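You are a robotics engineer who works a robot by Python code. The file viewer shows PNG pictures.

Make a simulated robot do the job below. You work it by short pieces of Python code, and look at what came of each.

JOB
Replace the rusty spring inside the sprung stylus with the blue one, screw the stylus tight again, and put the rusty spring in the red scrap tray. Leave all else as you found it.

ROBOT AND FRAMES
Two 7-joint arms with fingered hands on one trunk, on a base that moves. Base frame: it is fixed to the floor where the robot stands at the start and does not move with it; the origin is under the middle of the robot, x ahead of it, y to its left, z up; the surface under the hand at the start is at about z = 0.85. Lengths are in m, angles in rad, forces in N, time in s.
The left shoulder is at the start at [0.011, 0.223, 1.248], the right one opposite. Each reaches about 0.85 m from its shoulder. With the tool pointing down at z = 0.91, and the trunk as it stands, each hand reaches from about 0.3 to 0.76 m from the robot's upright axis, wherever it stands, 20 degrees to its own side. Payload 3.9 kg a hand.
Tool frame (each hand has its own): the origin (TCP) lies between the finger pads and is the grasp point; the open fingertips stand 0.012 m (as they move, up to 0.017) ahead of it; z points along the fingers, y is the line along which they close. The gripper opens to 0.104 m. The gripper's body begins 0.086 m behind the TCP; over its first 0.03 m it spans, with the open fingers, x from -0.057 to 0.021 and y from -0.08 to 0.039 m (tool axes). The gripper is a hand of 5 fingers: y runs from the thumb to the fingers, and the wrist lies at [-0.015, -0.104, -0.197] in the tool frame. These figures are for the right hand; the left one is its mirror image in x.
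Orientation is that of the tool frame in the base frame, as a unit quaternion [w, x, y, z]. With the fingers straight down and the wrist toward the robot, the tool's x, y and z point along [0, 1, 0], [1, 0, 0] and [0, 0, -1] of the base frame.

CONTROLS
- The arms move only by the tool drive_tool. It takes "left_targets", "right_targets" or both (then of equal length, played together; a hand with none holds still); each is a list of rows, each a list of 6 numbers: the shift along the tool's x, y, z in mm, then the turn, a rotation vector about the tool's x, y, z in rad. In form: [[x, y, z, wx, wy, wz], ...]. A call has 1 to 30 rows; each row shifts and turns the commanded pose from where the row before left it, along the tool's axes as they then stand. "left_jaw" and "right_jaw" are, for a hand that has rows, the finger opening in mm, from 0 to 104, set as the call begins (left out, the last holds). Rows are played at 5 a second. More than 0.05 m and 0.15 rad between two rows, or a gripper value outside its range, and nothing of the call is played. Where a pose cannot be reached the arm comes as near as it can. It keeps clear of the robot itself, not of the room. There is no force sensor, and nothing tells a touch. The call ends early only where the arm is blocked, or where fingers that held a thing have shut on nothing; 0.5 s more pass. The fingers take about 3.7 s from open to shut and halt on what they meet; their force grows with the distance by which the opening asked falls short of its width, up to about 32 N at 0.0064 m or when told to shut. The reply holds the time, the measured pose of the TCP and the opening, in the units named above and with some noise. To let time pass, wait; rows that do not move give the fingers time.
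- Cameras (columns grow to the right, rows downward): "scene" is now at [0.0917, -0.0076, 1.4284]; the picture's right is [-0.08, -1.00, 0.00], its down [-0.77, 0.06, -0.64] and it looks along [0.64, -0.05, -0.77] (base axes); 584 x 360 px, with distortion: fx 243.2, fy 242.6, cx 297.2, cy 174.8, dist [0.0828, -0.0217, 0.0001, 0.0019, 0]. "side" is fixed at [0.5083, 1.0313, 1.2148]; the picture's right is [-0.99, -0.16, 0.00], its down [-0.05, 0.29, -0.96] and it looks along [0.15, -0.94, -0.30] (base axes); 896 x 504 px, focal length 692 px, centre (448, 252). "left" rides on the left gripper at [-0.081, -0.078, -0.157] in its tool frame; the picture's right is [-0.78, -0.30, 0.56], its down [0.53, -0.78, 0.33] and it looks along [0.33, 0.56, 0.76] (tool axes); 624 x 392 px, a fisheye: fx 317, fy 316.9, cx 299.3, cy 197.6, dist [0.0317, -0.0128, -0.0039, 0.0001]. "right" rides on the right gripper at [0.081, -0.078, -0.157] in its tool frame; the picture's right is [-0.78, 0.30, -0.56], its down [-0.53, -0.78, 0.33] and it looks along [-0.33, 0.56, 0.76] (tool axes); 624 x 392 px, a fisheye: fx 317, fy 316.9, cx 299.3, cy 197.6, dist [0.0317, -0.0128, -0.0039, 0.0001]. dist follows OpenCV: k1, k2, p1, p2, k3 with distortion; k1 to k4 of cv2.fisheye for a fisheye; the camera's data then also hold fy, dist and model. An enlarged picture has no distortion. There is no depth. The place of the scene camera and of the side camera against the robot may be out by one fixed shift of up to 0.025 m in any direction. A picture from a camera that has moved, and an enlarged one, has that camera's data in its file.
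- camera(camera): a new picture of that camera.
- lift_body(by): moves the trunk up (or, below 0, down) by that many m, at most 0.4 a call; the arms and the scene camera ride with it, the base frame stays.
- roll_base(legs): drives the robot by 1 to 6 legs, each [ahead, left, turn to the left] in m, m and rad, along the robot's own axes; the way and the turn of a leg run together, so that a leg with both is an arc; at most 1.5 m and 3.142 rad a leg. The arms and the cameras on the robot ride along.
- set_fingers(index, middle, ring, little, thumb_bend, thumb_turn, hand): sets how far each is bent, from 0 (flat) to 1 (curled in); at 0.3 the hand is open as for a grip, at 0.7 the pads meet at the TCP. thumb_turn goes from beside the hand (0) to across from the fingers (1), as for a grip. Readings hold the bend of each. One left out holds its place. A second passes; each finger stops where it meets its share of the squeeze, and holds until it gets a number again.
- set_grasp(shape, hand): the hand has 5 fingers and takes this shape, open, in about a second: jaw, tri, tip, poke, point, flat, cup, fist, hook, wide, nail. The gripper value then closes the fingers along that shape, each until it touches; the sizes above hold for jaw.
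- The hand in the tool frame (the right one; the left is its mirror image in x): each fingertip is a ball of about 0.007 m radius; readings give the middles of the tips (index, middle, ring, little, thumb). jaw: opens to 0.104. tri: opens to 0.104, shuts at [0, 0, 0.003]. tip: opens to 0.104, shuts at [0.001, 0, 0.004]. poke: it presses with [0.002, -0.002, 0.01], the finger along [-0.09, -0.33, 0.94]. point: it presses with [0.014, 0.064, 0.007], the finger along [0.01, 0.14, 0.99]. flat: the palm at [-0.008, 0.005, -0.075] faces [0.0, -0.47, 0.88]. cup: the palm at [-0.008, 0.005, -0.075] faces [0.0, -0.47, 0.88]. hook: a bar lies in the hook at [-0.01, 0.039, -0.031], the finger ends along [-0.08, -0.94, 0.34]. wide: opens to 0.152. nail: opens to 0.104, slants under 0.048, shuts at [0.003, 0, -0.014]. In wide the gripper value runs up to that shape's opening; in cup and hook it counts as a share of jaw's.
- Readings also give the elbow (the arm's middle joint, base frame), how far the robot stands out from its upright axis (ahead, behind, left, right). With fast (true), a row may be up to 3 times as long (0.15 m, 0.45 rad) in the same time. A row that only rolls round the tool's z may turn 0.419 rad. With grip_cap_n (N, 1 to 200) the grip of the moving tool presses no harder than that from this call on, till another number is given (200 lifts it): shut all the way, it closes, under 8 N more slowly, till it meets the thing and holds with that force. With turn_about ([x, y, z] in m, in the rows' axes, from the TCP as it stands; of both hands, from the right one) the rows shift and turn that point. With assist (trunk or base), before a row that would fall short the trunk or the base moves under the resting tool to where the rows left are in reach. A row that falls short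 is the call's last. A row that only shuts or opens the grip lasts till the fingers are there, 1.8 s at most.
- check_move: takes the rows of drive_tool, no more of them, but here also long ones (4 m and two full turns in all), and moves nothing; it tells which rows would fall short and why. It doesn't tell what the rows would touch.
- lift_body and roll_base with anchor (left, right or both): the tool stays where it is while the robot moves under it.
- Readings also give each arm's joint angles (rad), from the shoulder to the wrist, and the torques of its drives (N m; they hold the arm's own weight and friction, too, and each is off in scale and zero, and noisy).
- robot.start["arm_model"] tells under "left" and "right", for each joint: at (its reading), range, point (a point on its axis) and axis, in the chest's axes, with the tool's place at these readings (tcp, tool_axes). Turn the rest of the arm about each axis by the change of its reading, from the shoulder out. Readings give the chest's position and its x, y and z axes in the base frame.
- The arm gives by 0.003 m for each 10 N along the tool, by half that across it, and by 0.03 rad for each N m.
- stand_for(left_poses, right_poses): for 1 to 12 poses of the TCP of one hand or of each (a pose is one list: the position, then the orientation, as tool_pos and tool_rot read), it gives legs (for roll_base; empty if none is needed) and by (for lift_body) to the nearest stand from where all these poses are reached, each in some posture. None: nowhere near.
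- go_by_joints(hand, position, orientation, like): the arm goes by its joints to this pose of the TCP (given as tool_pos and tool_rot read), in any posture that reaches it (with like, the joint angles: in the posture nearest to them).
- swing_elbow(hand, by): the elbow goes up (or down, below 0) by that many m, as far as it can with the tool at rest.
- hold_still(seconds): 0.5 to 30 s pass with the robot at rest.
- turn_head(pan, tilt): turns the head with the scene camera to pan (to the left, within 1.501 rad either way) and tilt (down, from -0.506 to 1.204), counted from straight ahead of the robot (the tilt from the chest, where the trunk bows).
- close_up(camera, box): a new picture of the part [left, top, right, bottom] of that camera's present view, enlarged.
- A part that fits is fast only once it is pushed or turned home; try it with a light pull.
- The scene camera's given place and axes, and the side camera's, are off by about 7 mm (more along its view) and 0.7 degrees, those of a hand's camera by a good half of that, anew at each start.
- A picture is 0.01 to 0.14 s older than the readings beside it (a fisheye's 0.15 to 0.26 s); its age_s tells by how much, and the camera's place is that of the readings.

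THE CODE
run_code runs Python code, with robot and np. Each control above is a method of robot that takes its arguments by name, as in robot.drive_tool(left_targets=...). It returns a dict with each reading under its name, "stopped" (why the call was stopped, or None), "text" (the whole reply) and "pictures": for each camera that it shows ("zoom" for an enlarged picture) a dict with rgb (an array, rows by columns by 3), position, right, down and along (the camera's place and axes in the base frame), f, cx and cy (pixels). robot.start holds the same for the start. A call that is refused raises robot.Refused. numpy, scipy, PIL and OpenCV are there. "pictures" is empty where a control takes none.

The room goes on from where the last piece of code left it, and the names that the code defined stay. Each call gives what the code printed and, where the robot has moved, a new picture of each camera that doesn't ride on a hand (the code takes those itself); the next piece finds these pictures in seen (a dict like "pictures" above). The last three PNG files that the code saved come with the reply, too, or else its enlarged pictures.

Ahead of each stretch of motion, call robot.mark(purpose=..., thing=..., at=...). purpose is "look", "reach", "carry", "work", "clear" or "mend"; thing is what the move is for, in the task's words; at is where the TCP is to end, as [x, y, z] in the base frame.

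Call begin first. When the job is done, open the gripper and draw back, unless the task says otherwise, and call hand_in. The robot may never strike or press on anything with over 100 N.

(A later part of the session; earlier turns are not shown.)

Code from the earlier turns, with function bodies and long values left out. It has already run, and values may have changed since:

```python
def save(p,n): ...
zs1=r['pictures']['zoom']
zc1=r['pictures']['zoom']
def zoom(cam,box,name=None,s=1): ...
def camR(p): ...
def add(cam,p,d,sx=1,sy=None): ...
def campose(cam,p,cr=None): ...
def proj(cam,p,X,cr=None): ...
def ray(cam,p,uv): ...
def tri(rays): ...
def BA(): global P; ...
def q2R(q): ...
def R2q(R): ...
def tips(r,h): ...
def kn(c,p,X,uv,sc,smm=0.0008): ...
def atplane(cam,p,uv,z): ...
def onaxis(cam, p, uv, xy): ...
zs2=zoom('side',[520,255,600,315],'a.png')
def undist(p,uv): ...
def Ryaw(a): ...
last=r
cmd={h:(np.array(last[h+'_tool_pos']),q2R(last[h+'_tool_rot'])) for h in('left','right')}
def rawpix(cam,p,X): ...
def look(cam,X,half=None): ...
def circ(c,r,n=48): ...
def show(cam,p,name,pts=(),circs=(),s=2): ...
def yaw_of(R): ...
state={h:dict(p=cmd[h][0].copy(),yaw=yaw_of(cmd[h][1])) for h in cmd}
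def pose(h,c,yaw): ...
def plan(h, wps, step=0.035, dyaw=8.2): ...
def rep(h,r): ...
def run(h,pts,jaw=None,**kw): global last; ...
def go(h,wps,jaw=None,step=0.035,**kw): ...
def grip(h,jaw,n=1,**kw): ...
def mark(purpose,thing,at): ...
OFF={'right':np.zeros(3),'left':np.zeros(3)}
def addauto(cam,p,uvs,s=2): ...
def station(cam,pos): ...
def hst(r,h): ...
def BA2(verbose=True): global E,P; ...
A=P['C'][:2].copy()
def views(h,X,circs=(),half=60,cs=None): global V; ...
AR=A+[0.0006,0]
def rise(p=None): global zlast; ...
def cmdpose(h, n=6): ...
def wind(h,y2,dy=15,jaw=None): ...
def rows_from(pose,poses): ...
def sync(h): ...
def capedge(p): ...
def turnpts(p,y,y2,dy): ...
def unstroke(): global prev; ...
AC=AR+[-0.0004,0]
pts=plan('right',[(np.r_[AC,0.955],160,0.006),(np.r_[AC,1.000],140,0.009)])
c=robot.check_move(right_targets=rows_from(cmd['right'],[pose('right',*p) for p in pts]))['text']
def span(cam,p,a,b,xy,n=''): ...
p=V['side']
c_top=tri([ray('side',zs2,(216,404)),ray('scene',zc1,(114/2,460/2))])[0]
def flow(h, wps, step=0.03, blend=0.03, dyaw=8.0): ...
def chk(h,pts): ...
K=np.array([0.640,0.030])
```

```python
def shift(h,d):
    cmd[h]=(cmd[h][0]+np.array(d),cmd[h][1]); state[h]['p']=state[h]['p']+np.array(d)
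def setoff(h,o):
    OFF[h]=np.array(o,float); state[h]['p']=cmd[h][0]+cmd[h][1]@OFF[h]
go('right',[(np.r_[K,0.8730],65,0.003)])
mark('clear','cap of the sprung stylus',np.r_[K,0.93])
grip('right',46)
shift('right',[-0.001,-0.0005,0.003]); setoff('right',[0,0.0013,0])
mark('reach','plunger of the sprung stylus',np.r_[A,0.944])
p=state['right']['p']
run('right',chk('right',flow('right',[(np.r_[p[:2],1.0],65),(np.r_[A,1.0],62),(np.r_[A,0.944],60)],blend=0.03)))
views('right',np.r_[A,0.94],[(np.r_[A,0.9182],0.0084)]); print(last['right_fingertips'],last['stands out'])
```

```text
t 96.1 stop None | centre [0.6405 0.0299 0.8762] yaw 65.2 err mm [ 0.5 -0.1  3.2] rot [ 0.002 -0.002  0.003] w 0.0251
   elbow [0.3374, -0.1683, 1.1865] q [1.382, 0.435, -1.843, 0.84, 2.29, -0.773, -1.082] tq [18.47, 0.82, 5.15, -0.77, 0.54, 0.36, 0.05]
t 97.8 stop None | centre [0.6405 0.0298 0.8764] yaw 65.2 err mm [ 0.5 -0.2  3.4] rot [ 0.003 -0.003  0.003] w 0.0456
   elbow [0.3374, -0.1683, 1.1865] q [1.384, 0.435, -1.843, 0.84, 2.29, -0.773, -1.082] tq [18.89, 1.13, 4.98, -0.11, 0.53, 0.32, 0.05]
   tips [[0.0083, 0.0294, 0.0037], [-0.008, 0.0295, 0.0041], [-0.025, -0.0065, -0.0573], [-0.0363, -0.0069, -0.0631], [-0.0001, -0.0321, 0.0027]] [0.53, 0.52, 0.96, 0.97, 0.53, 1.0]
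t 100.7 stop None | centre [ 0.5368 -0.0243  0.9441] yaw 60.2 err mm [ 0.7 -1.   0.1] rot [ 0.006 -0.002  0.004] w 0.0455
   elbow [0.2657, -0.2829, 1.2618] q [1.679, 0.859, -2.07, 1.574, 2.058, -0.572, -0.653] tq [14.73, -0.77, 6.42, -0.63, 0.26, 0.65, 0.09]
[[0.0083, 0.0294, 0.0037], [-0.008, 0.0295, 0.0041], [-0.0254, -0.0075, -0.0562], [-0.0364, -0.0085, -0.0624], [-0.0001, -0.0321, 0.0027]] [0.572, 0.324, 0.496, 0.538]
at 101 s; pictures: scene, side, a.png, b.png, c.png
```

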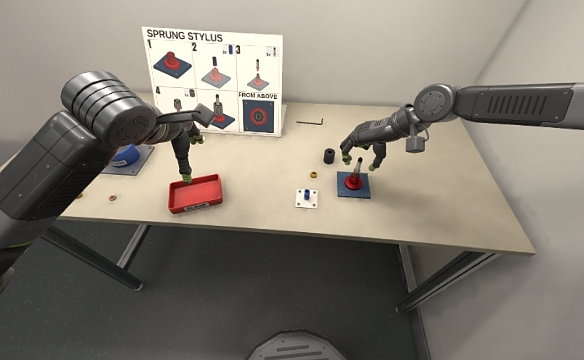

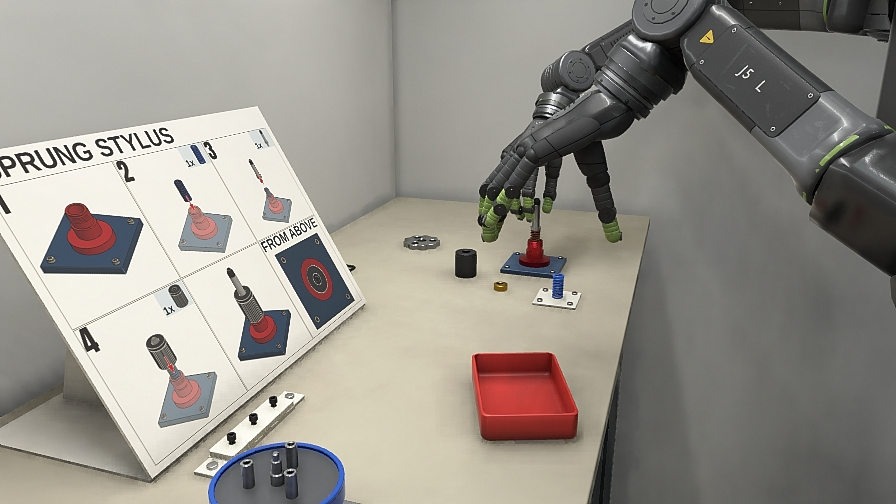

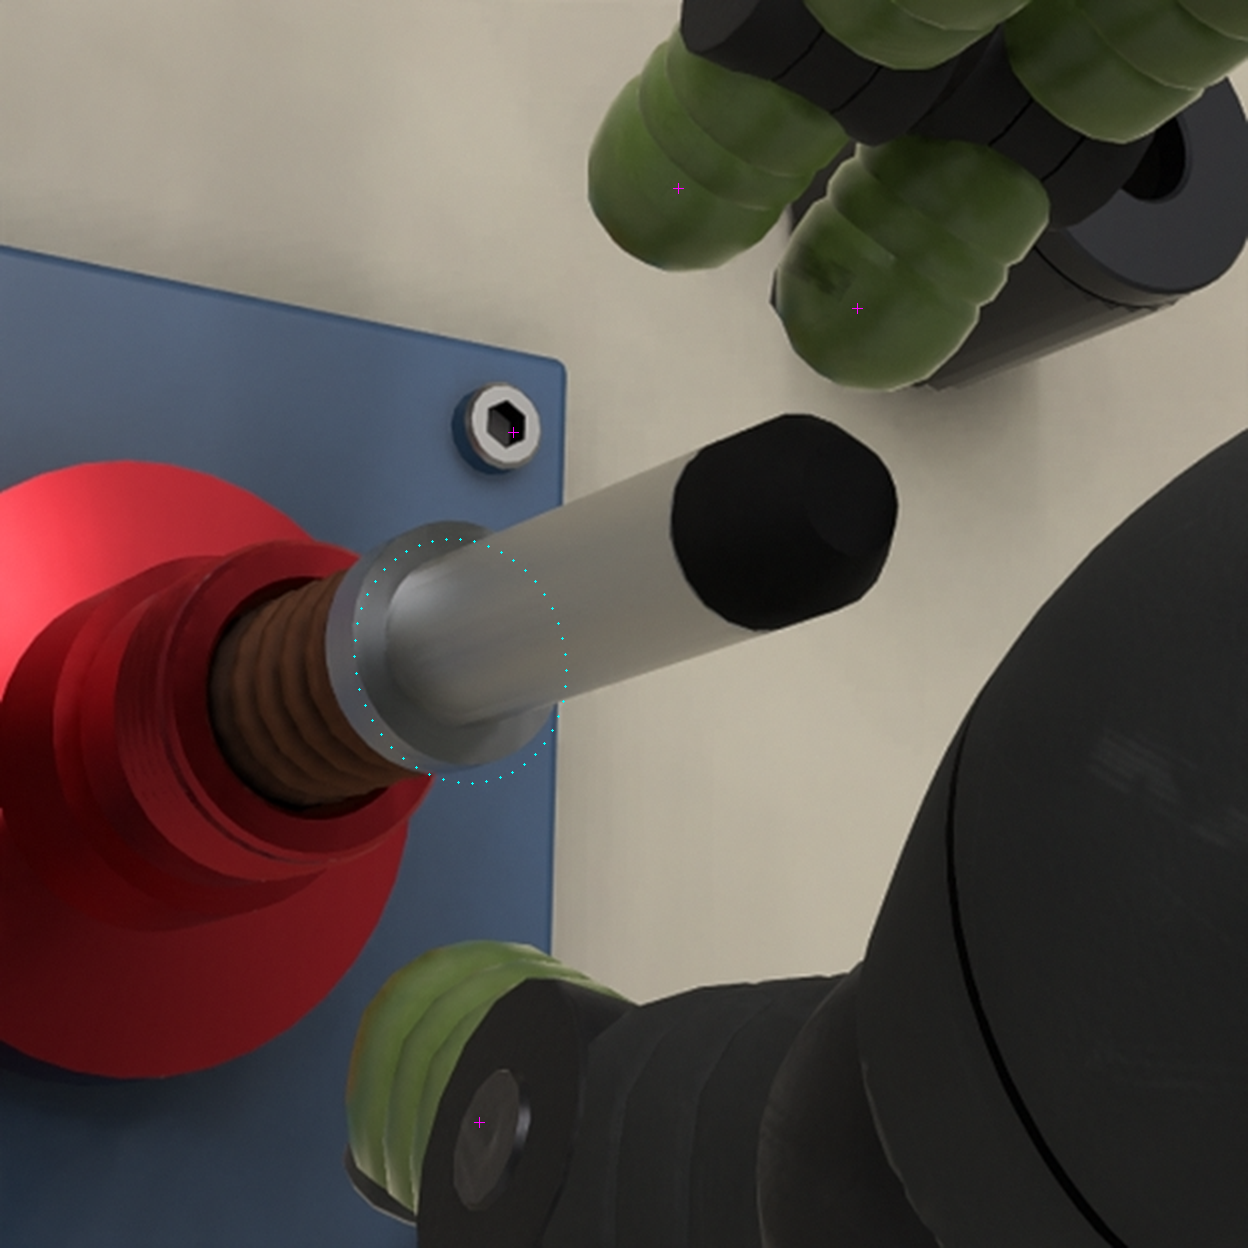

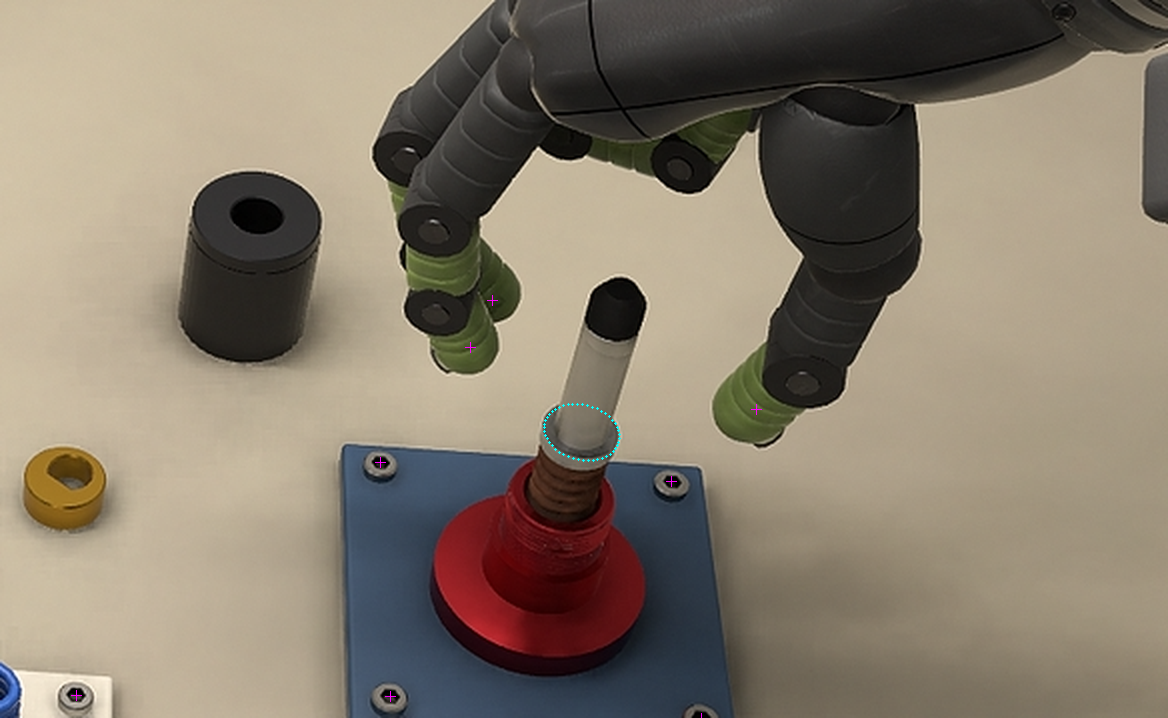

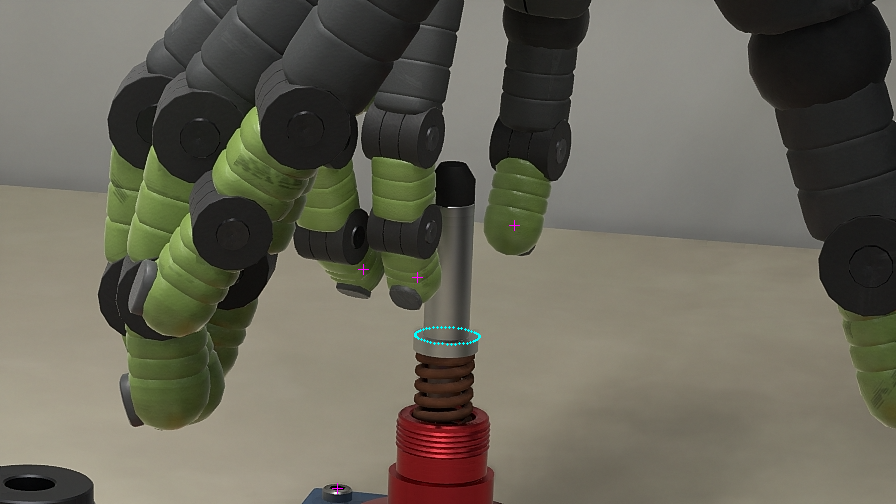

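```python
Kt=atplane('scene',V['scene'],(257/2,215/2),0.8888); print('cap top',Kt)
shift('right',[0.0007,-0.0011,0])
run('right',[(np.r_[A,0.944],60)]*2,jaw=0,grip_cap_n=6)
r=run('right',[(np.r_[A,0.944],60)]*8); print(r['right_fingertips'])
views('right',np.r_[A,0.94],[(np.r_[A,0.9182],0.0084)])
```

```text
cap top [0.6391 0.0299 0.8888]
t 101.6 stop None | centre [ 0.5359 -0.0229  0.9435] yaw 60.3 err mm [-0.2  0.4 -0.5] rot [ 0.005 -0.003  0.006] w 0.0236
   elbow [0.2657, -0.2829, 1.2618] q [1.682, 0.86, -2.073, 1.58, 2.053, -0.571, -0.646] tq [14.52, 0.21, 6.44, -0.39, 0.34, 0.59, 0.06]
t 103.8 stop None | centre [ 0.5359 -0.023   0.9433] yaw 60.3 err mm [-0.2  0.3 -0.7] rot [ 0.006 -0.002  0.006] w 0.0032
   elbow [0.2657, -0.2829, 1.2618] q [1.682, 0.86, -2.073, 1.58, 2.053, -0.569, -0.646] tq [15.12, -0.53, 6.69, -0.13, 0.37, 0.58, 0.06]
[[0.009, 0.0094, 0.0037], [-0.0093, 0.0086, 0.0045], [-0.025, -0.0056, -0.0646], [-0.0372, -0.0048, -0.0695], [0.0002, -0.0082, 0.0033]]
at 104 s; pictures: scene, side, a.png, b.png, c.png
```

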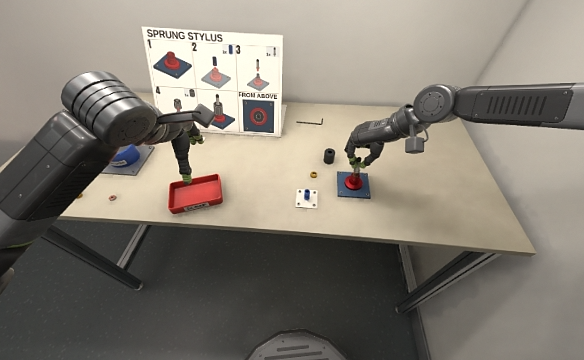

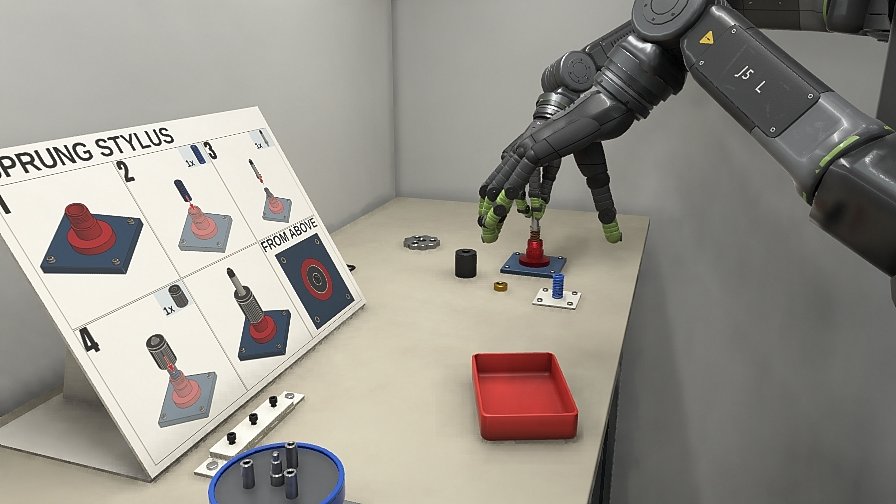

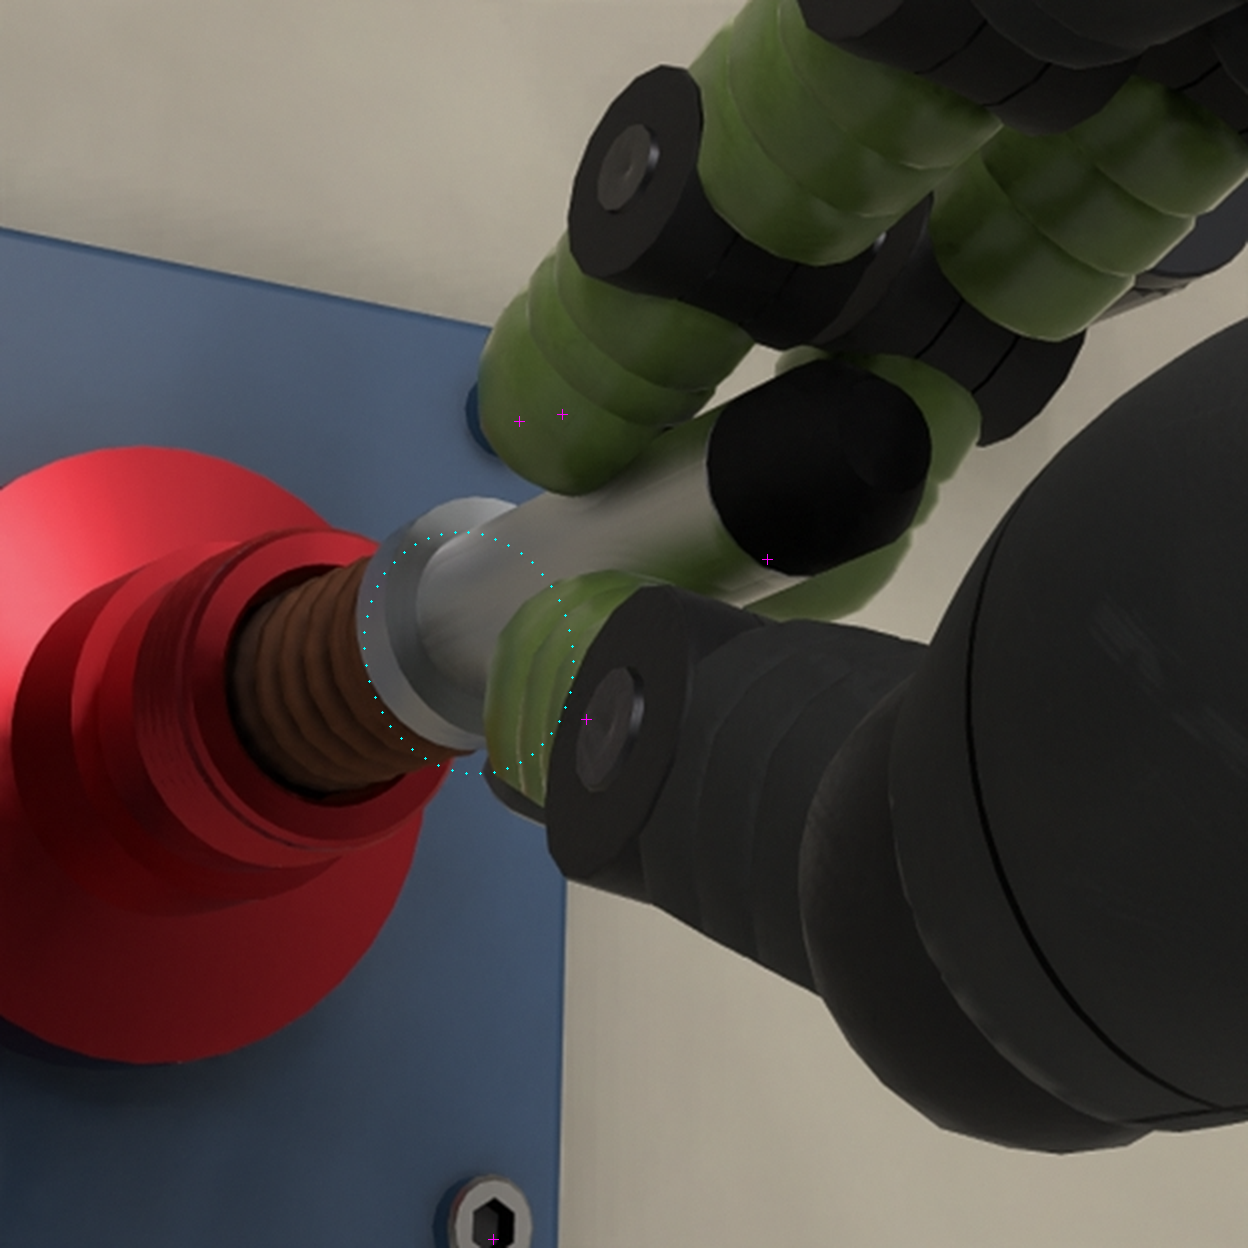

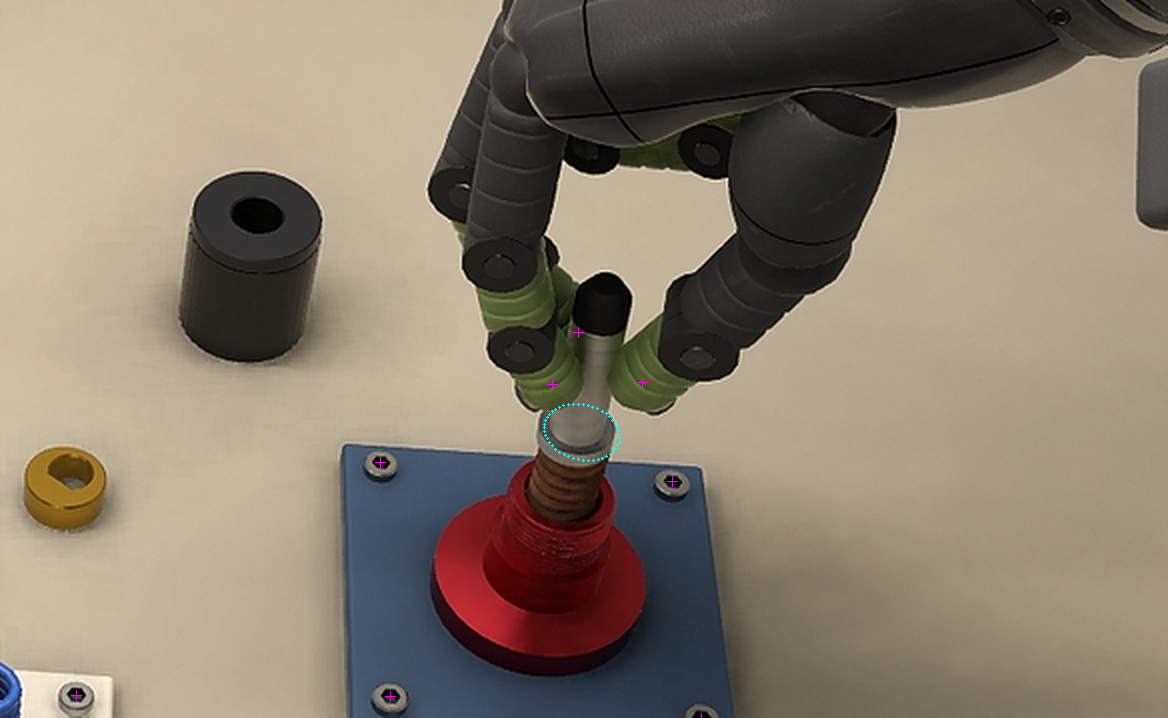

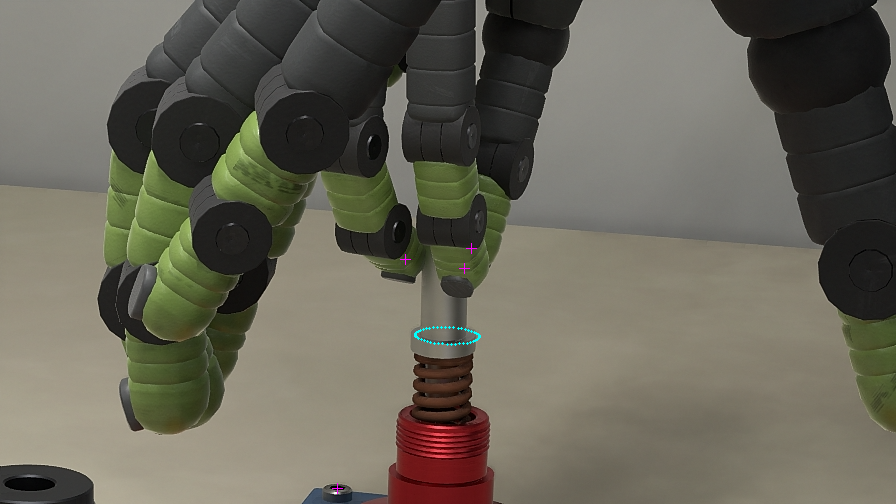

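```python
setoff('right',[0,0.0031,0])
mark('carry','plunger of the sprung stylus',np.r_[Kt[:2],0.918])
go('right',[(np.r_[A,0.944],60,0.001),(np.r_[A,0.970],60,0.004)])
views('right',np.r_[A,0.94],[(np.r_[A,0.9442],0.0084),(np.r_[A,0.990],0.0035)])
```

```text
t 106.0 stop None | centre [ 0.5363 -0.0216  0.9701] yaw 60.3 err mm [0.2 1.7 0.1] rot [ 0.005 -0.003  0.006] w 0.003
   elbow [0.2607, -0.2878, 1.2744] q [1.733, 0.883, -2.059, 1.611, 2.04, -0.616, -0.609] tq [15.11, -0.12, 6.77, -0.18, 0.33, 0.56, 0.12]
at 106 s; pictures: scene, side, a.png, b.png, c.png
```

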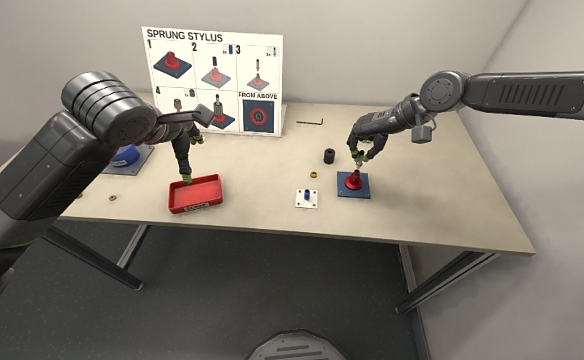

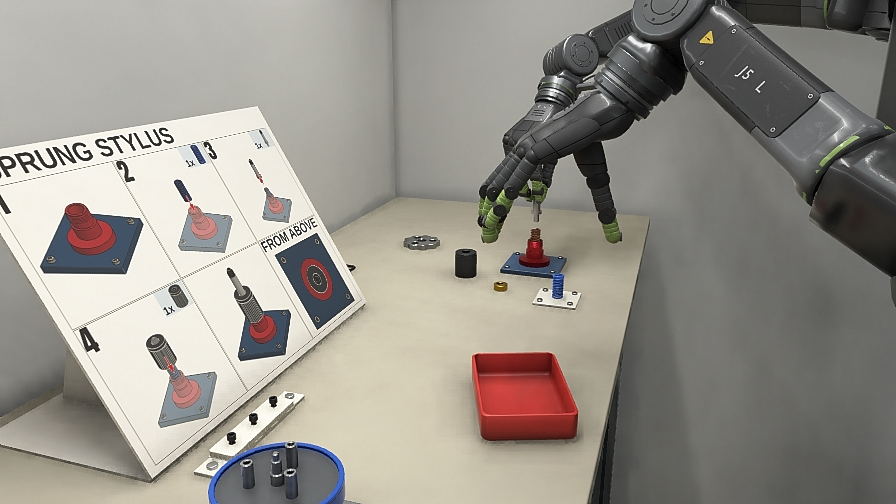

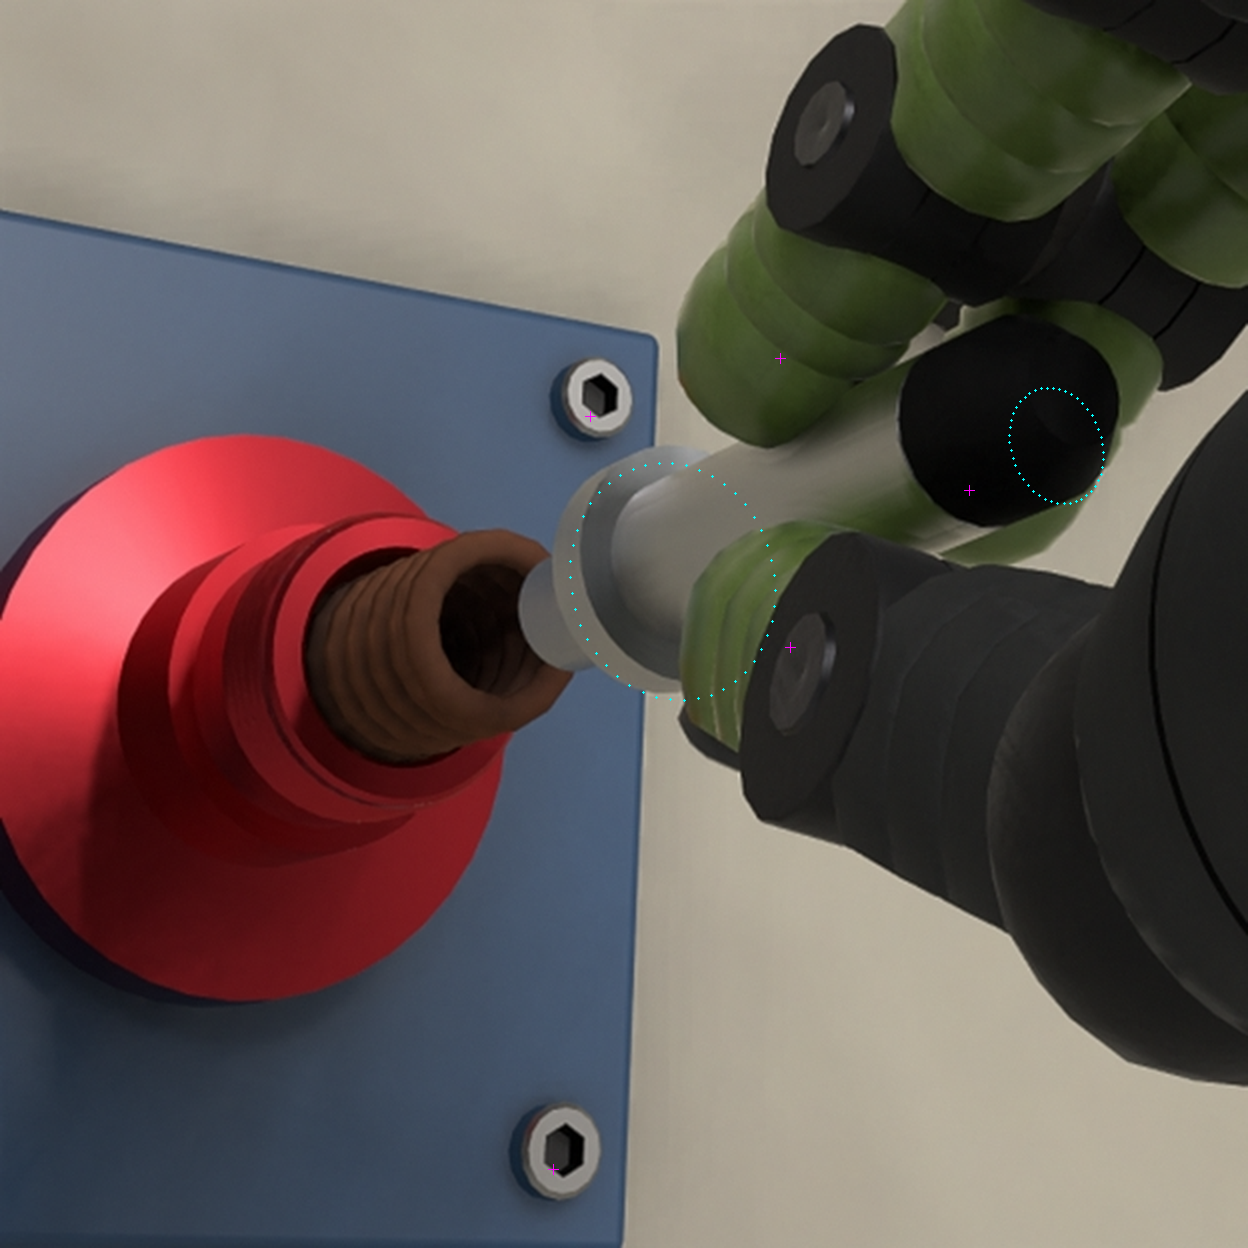

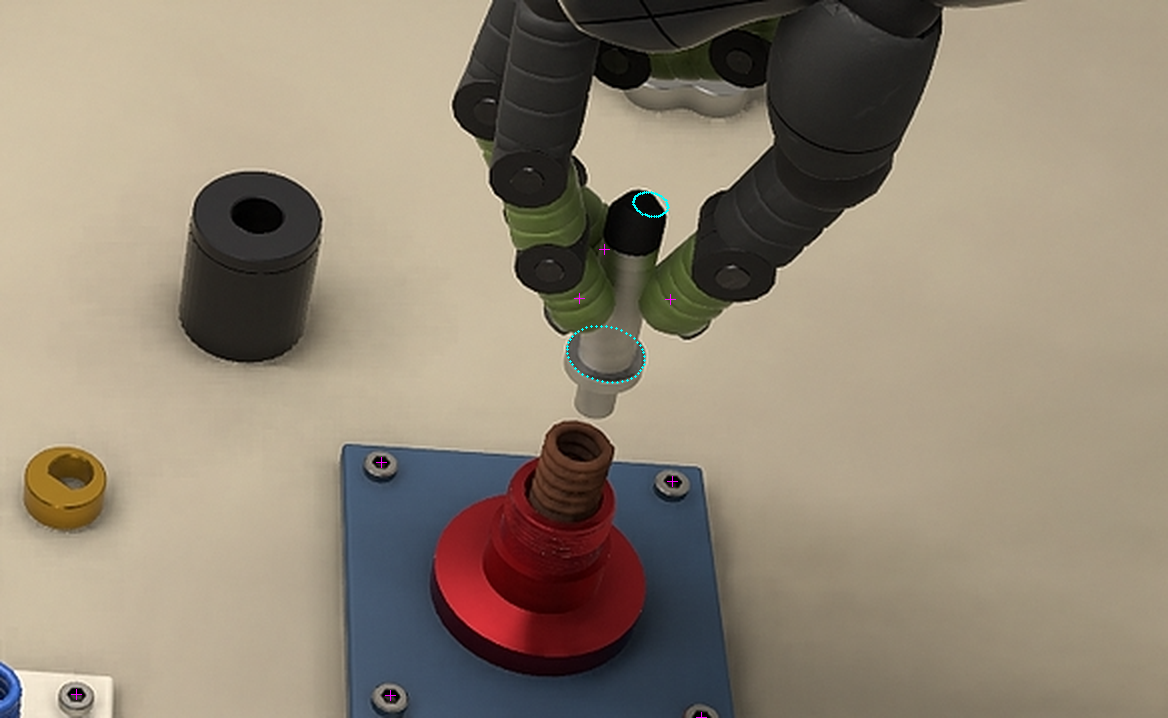

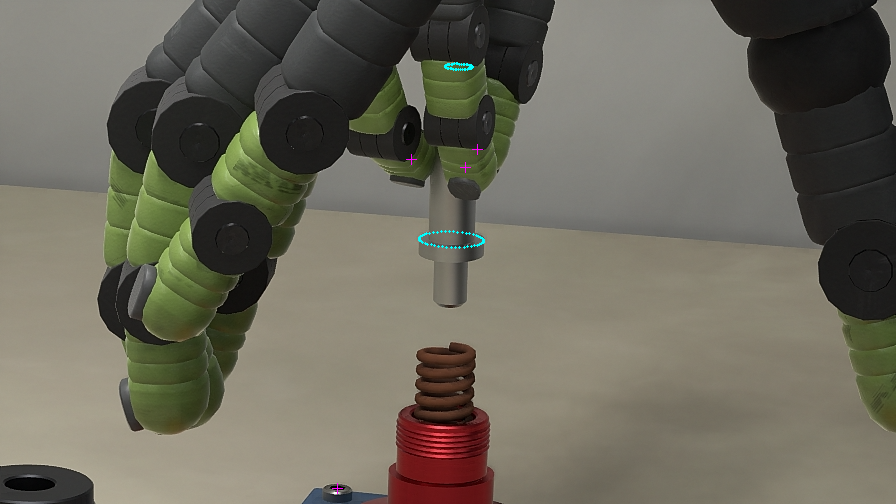

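```python
K=Kt[:2].copy()
run('right',chk('right',flow('right',[(np.r_[K,0.975],60),(np.r_[K,0.937],60)],step=0.022,blend=0.03)))
views('right',np.r_[K,0.905],[(np.r_[K,0.9112],0.0084),(np.r_[K,0.8888],0.0068),(np.r_[K,0.894],0.0043)])
```

```text
t 108.2 stop None | centre [0.6381 0.0322 0.9388] yaw 60.3 err mm [-0.9  2.3  1.8] rot [ 0.005 -0.003  0.006] w 0.003
   elbow [0.334, -0.1934, 1.2296] q [1.545, 0.518, -1.923, 1.047, 2.231, -0.723, -0.833] tq [18.71, 1.09, 5.63, -0.72, 0.45, 0.61, 0.0]
at 108 s; pictures: scene, side, a.png, b.png, c.png
```

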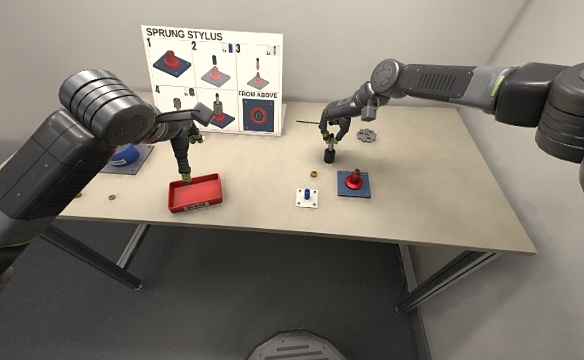

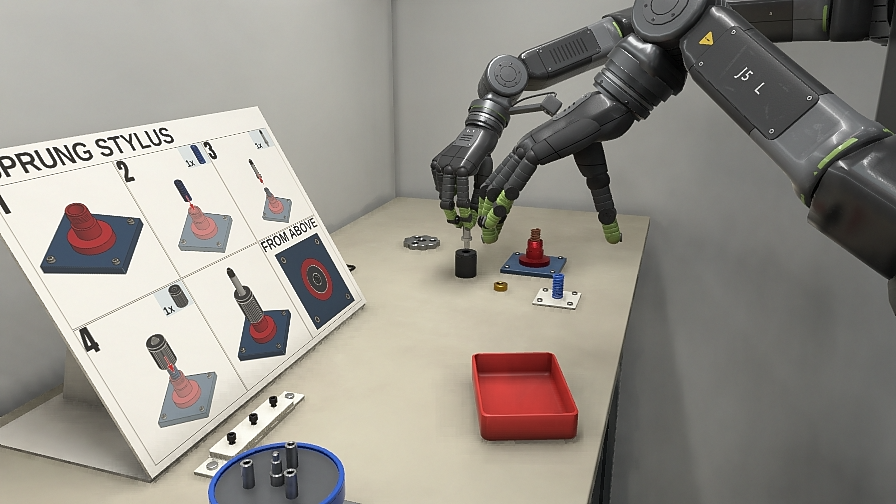

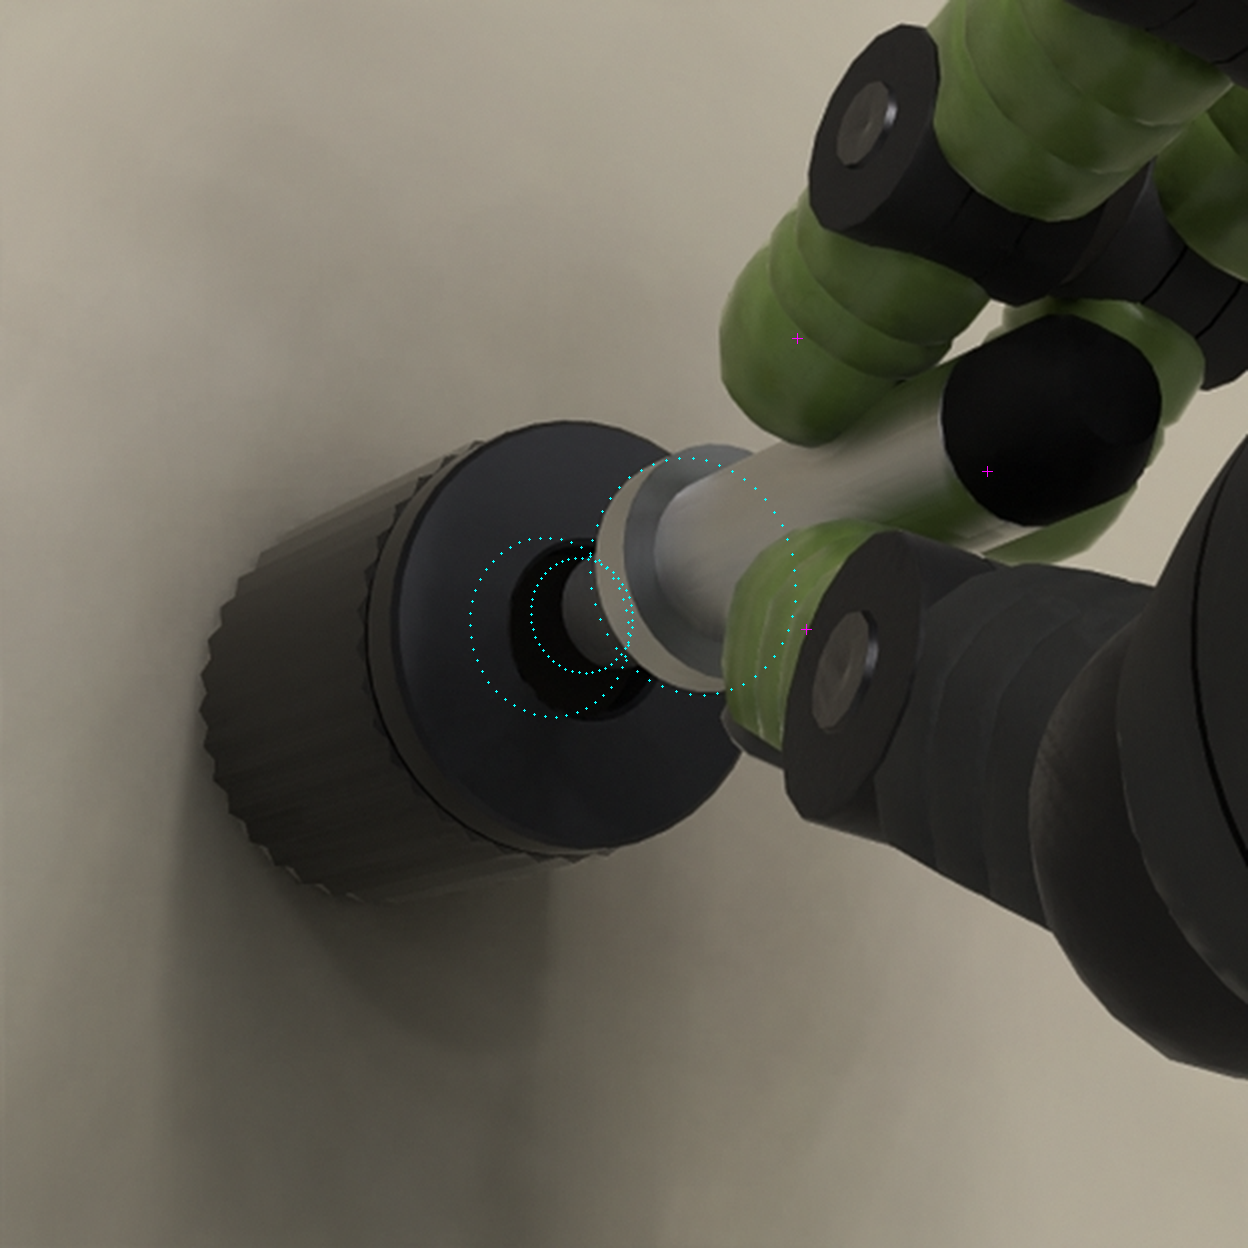

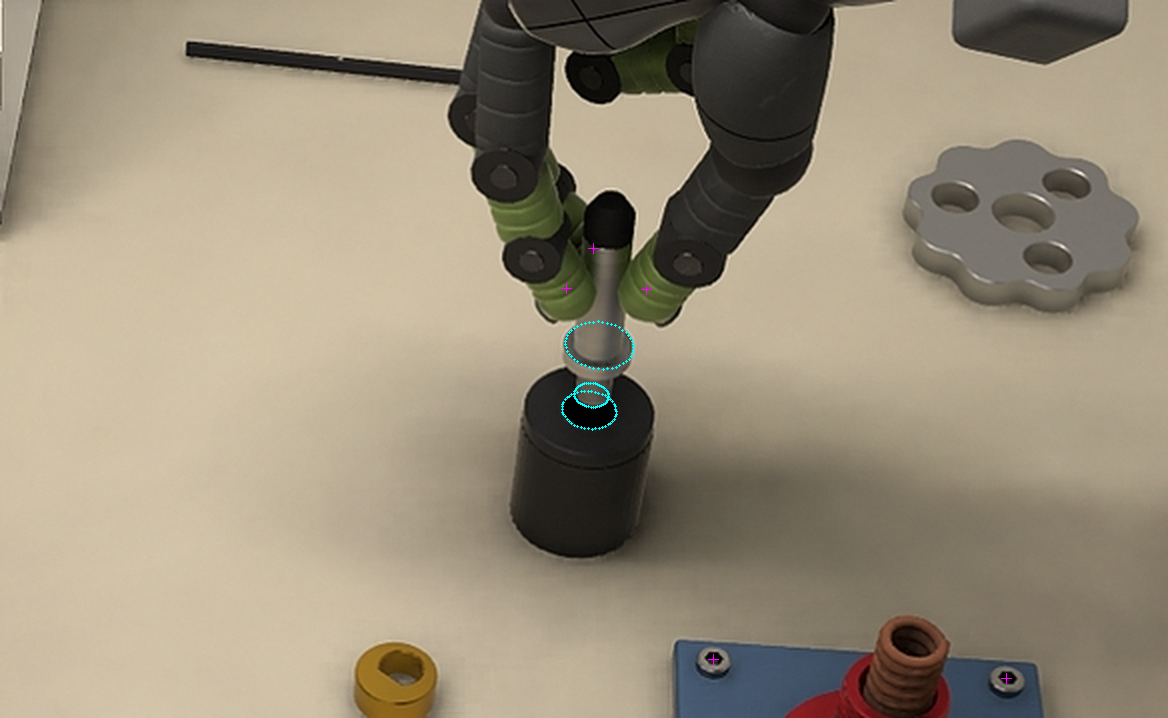

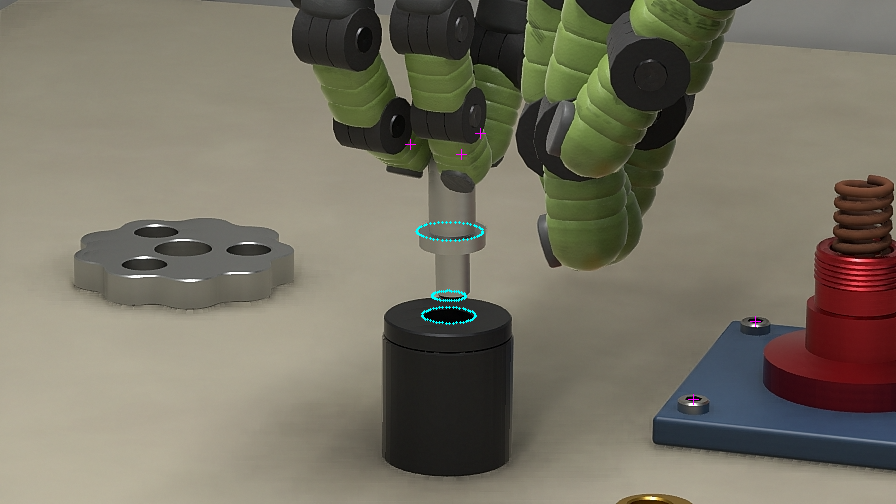

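```python
KP=K+[0.0007,-0.0002]
go('right',[(np.r_[KP,0.932],60,0.005),(np.r_[KP,0.9186],60,0.0035)])
views('right',np.r_[K,0.90],[(np.r_[K,0.8923],0.0084)],cs=('scene','side'))
```

```text
t 109.9 stop None | centre [0.6384 0.031  0.9191] yaw 60.2 err mm [-1.3  1.3  0.5] rot [ 0.005 -0.003  0.004] w 0.003
   elbow [0.334, -0.1892, 1.2194] q [1.499, 0.508, -1.906, 1.014, 2.227, -0.714, -0.864] tq [18.28, 0.22, 5.9, -1.02, 0.46, 0.41, 0.03]
at 110 s; pictures: scene, side, a.png, b.png
```

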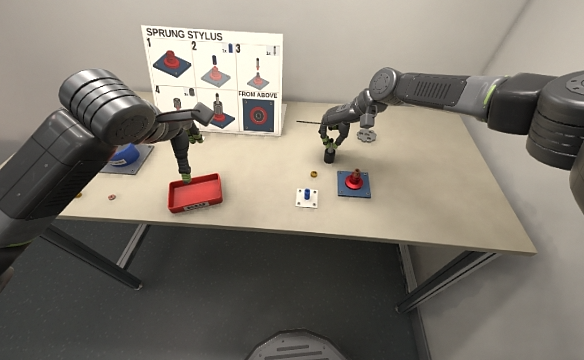

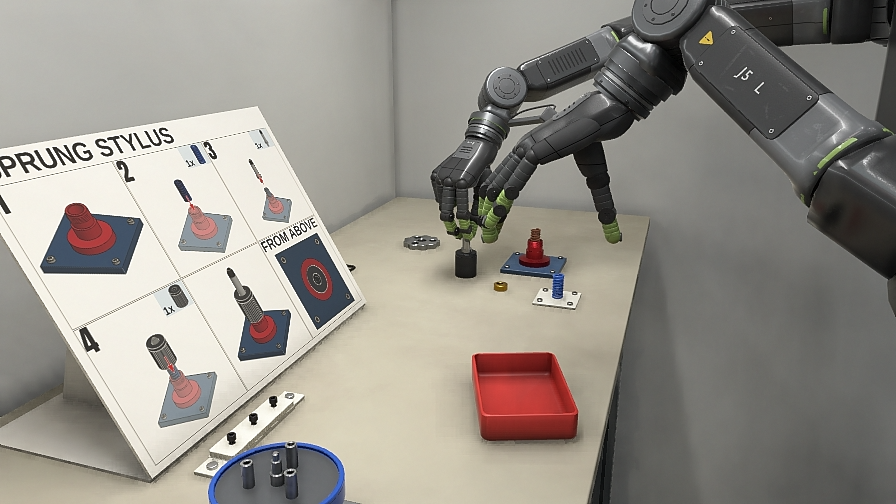

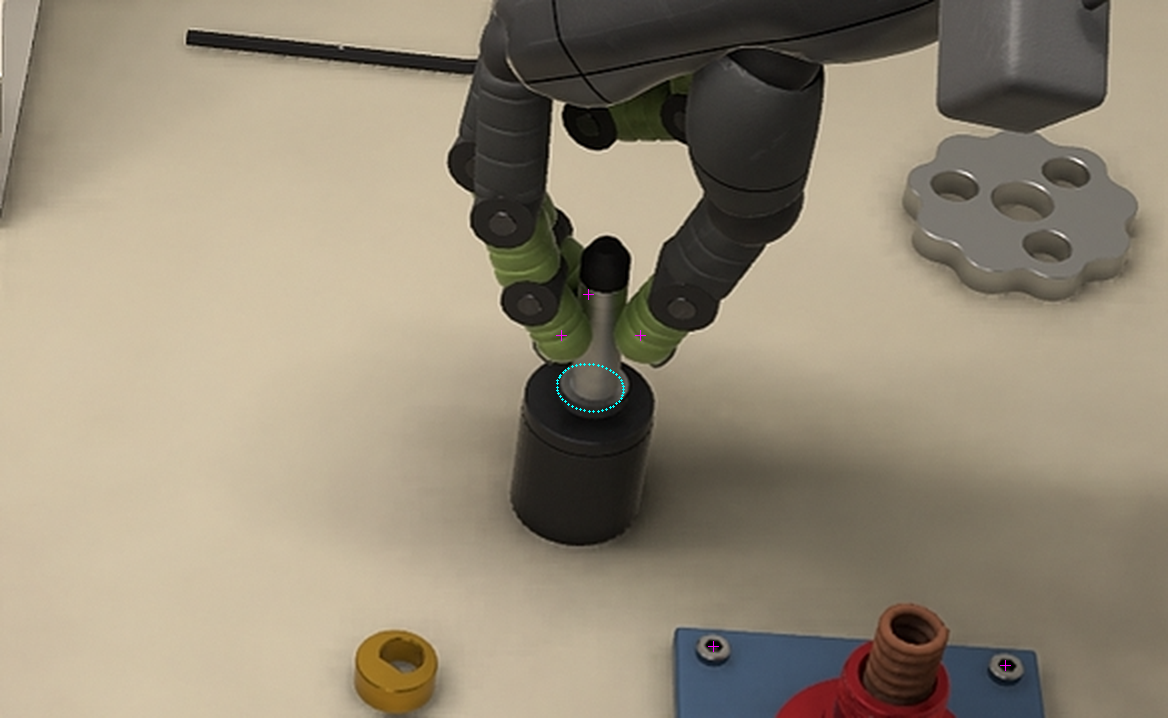

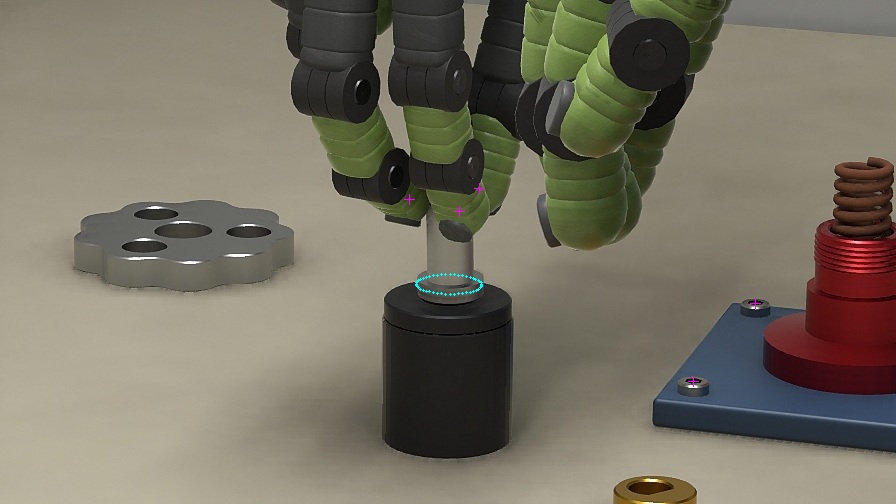

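```python
KP=KP+[0.0003,0.0007]
go('right',[(np.r_[KP,0.9172],60,0.0035)])
mark('clear','plunger of the sprung stylus',[0.63,-0.14,1.0])
grip('right',36)
views('right',np.r_[K,0.91],[(np.r_[K,0.8923],0.0084),(np.r_[K,0.9382],0.0035)],cs=('scene','side'))
```

```text
t 110.5 stop None | centre [0.6404 0.0315 0.9186] yaw 60.2 err mm [0.4 1.1 1.4] rot [ 0.005 -0.003  0.004] w 0.0027
   elbow [0.3358, -0.1899, 1.218] q [1.496, 0.501, -1.902, 1.002, 2.227, -0.716, -0.867] tq [17.67, 0.08, 5.36, -0.82, 0.47, 0.38, 0.02]
t 112.1 stop None | centre [0.6404 0.0315 0.9173] yaw 60.3 err mm [0.4 1.1 0.1] rot [ 0.005 -0.003  0.006] w 0.0365
   elbow [0.3358, -0.1899, 1.218] q [1.494, 0.501, -1.902, 1.002, 2.227, -0.716, -0.867] tq [18.79, 1.36, 5.59, -0.72, 0.45, 0.43, 0.06]
   tips [[0.0084, 0.0249, 0.0037], [-0.0084, 0.0244, 0.0039], [-0.0253, -0.007, -0.0556], [-0.0363, -0.0076, -0.0633], [-0.0002, -0.0262, 0.0028]] [0.56, 0.56, 0.95, 0.97, 0.55, 1.0]
at 112 s; pictures: scene, side, a.png, b.png
```

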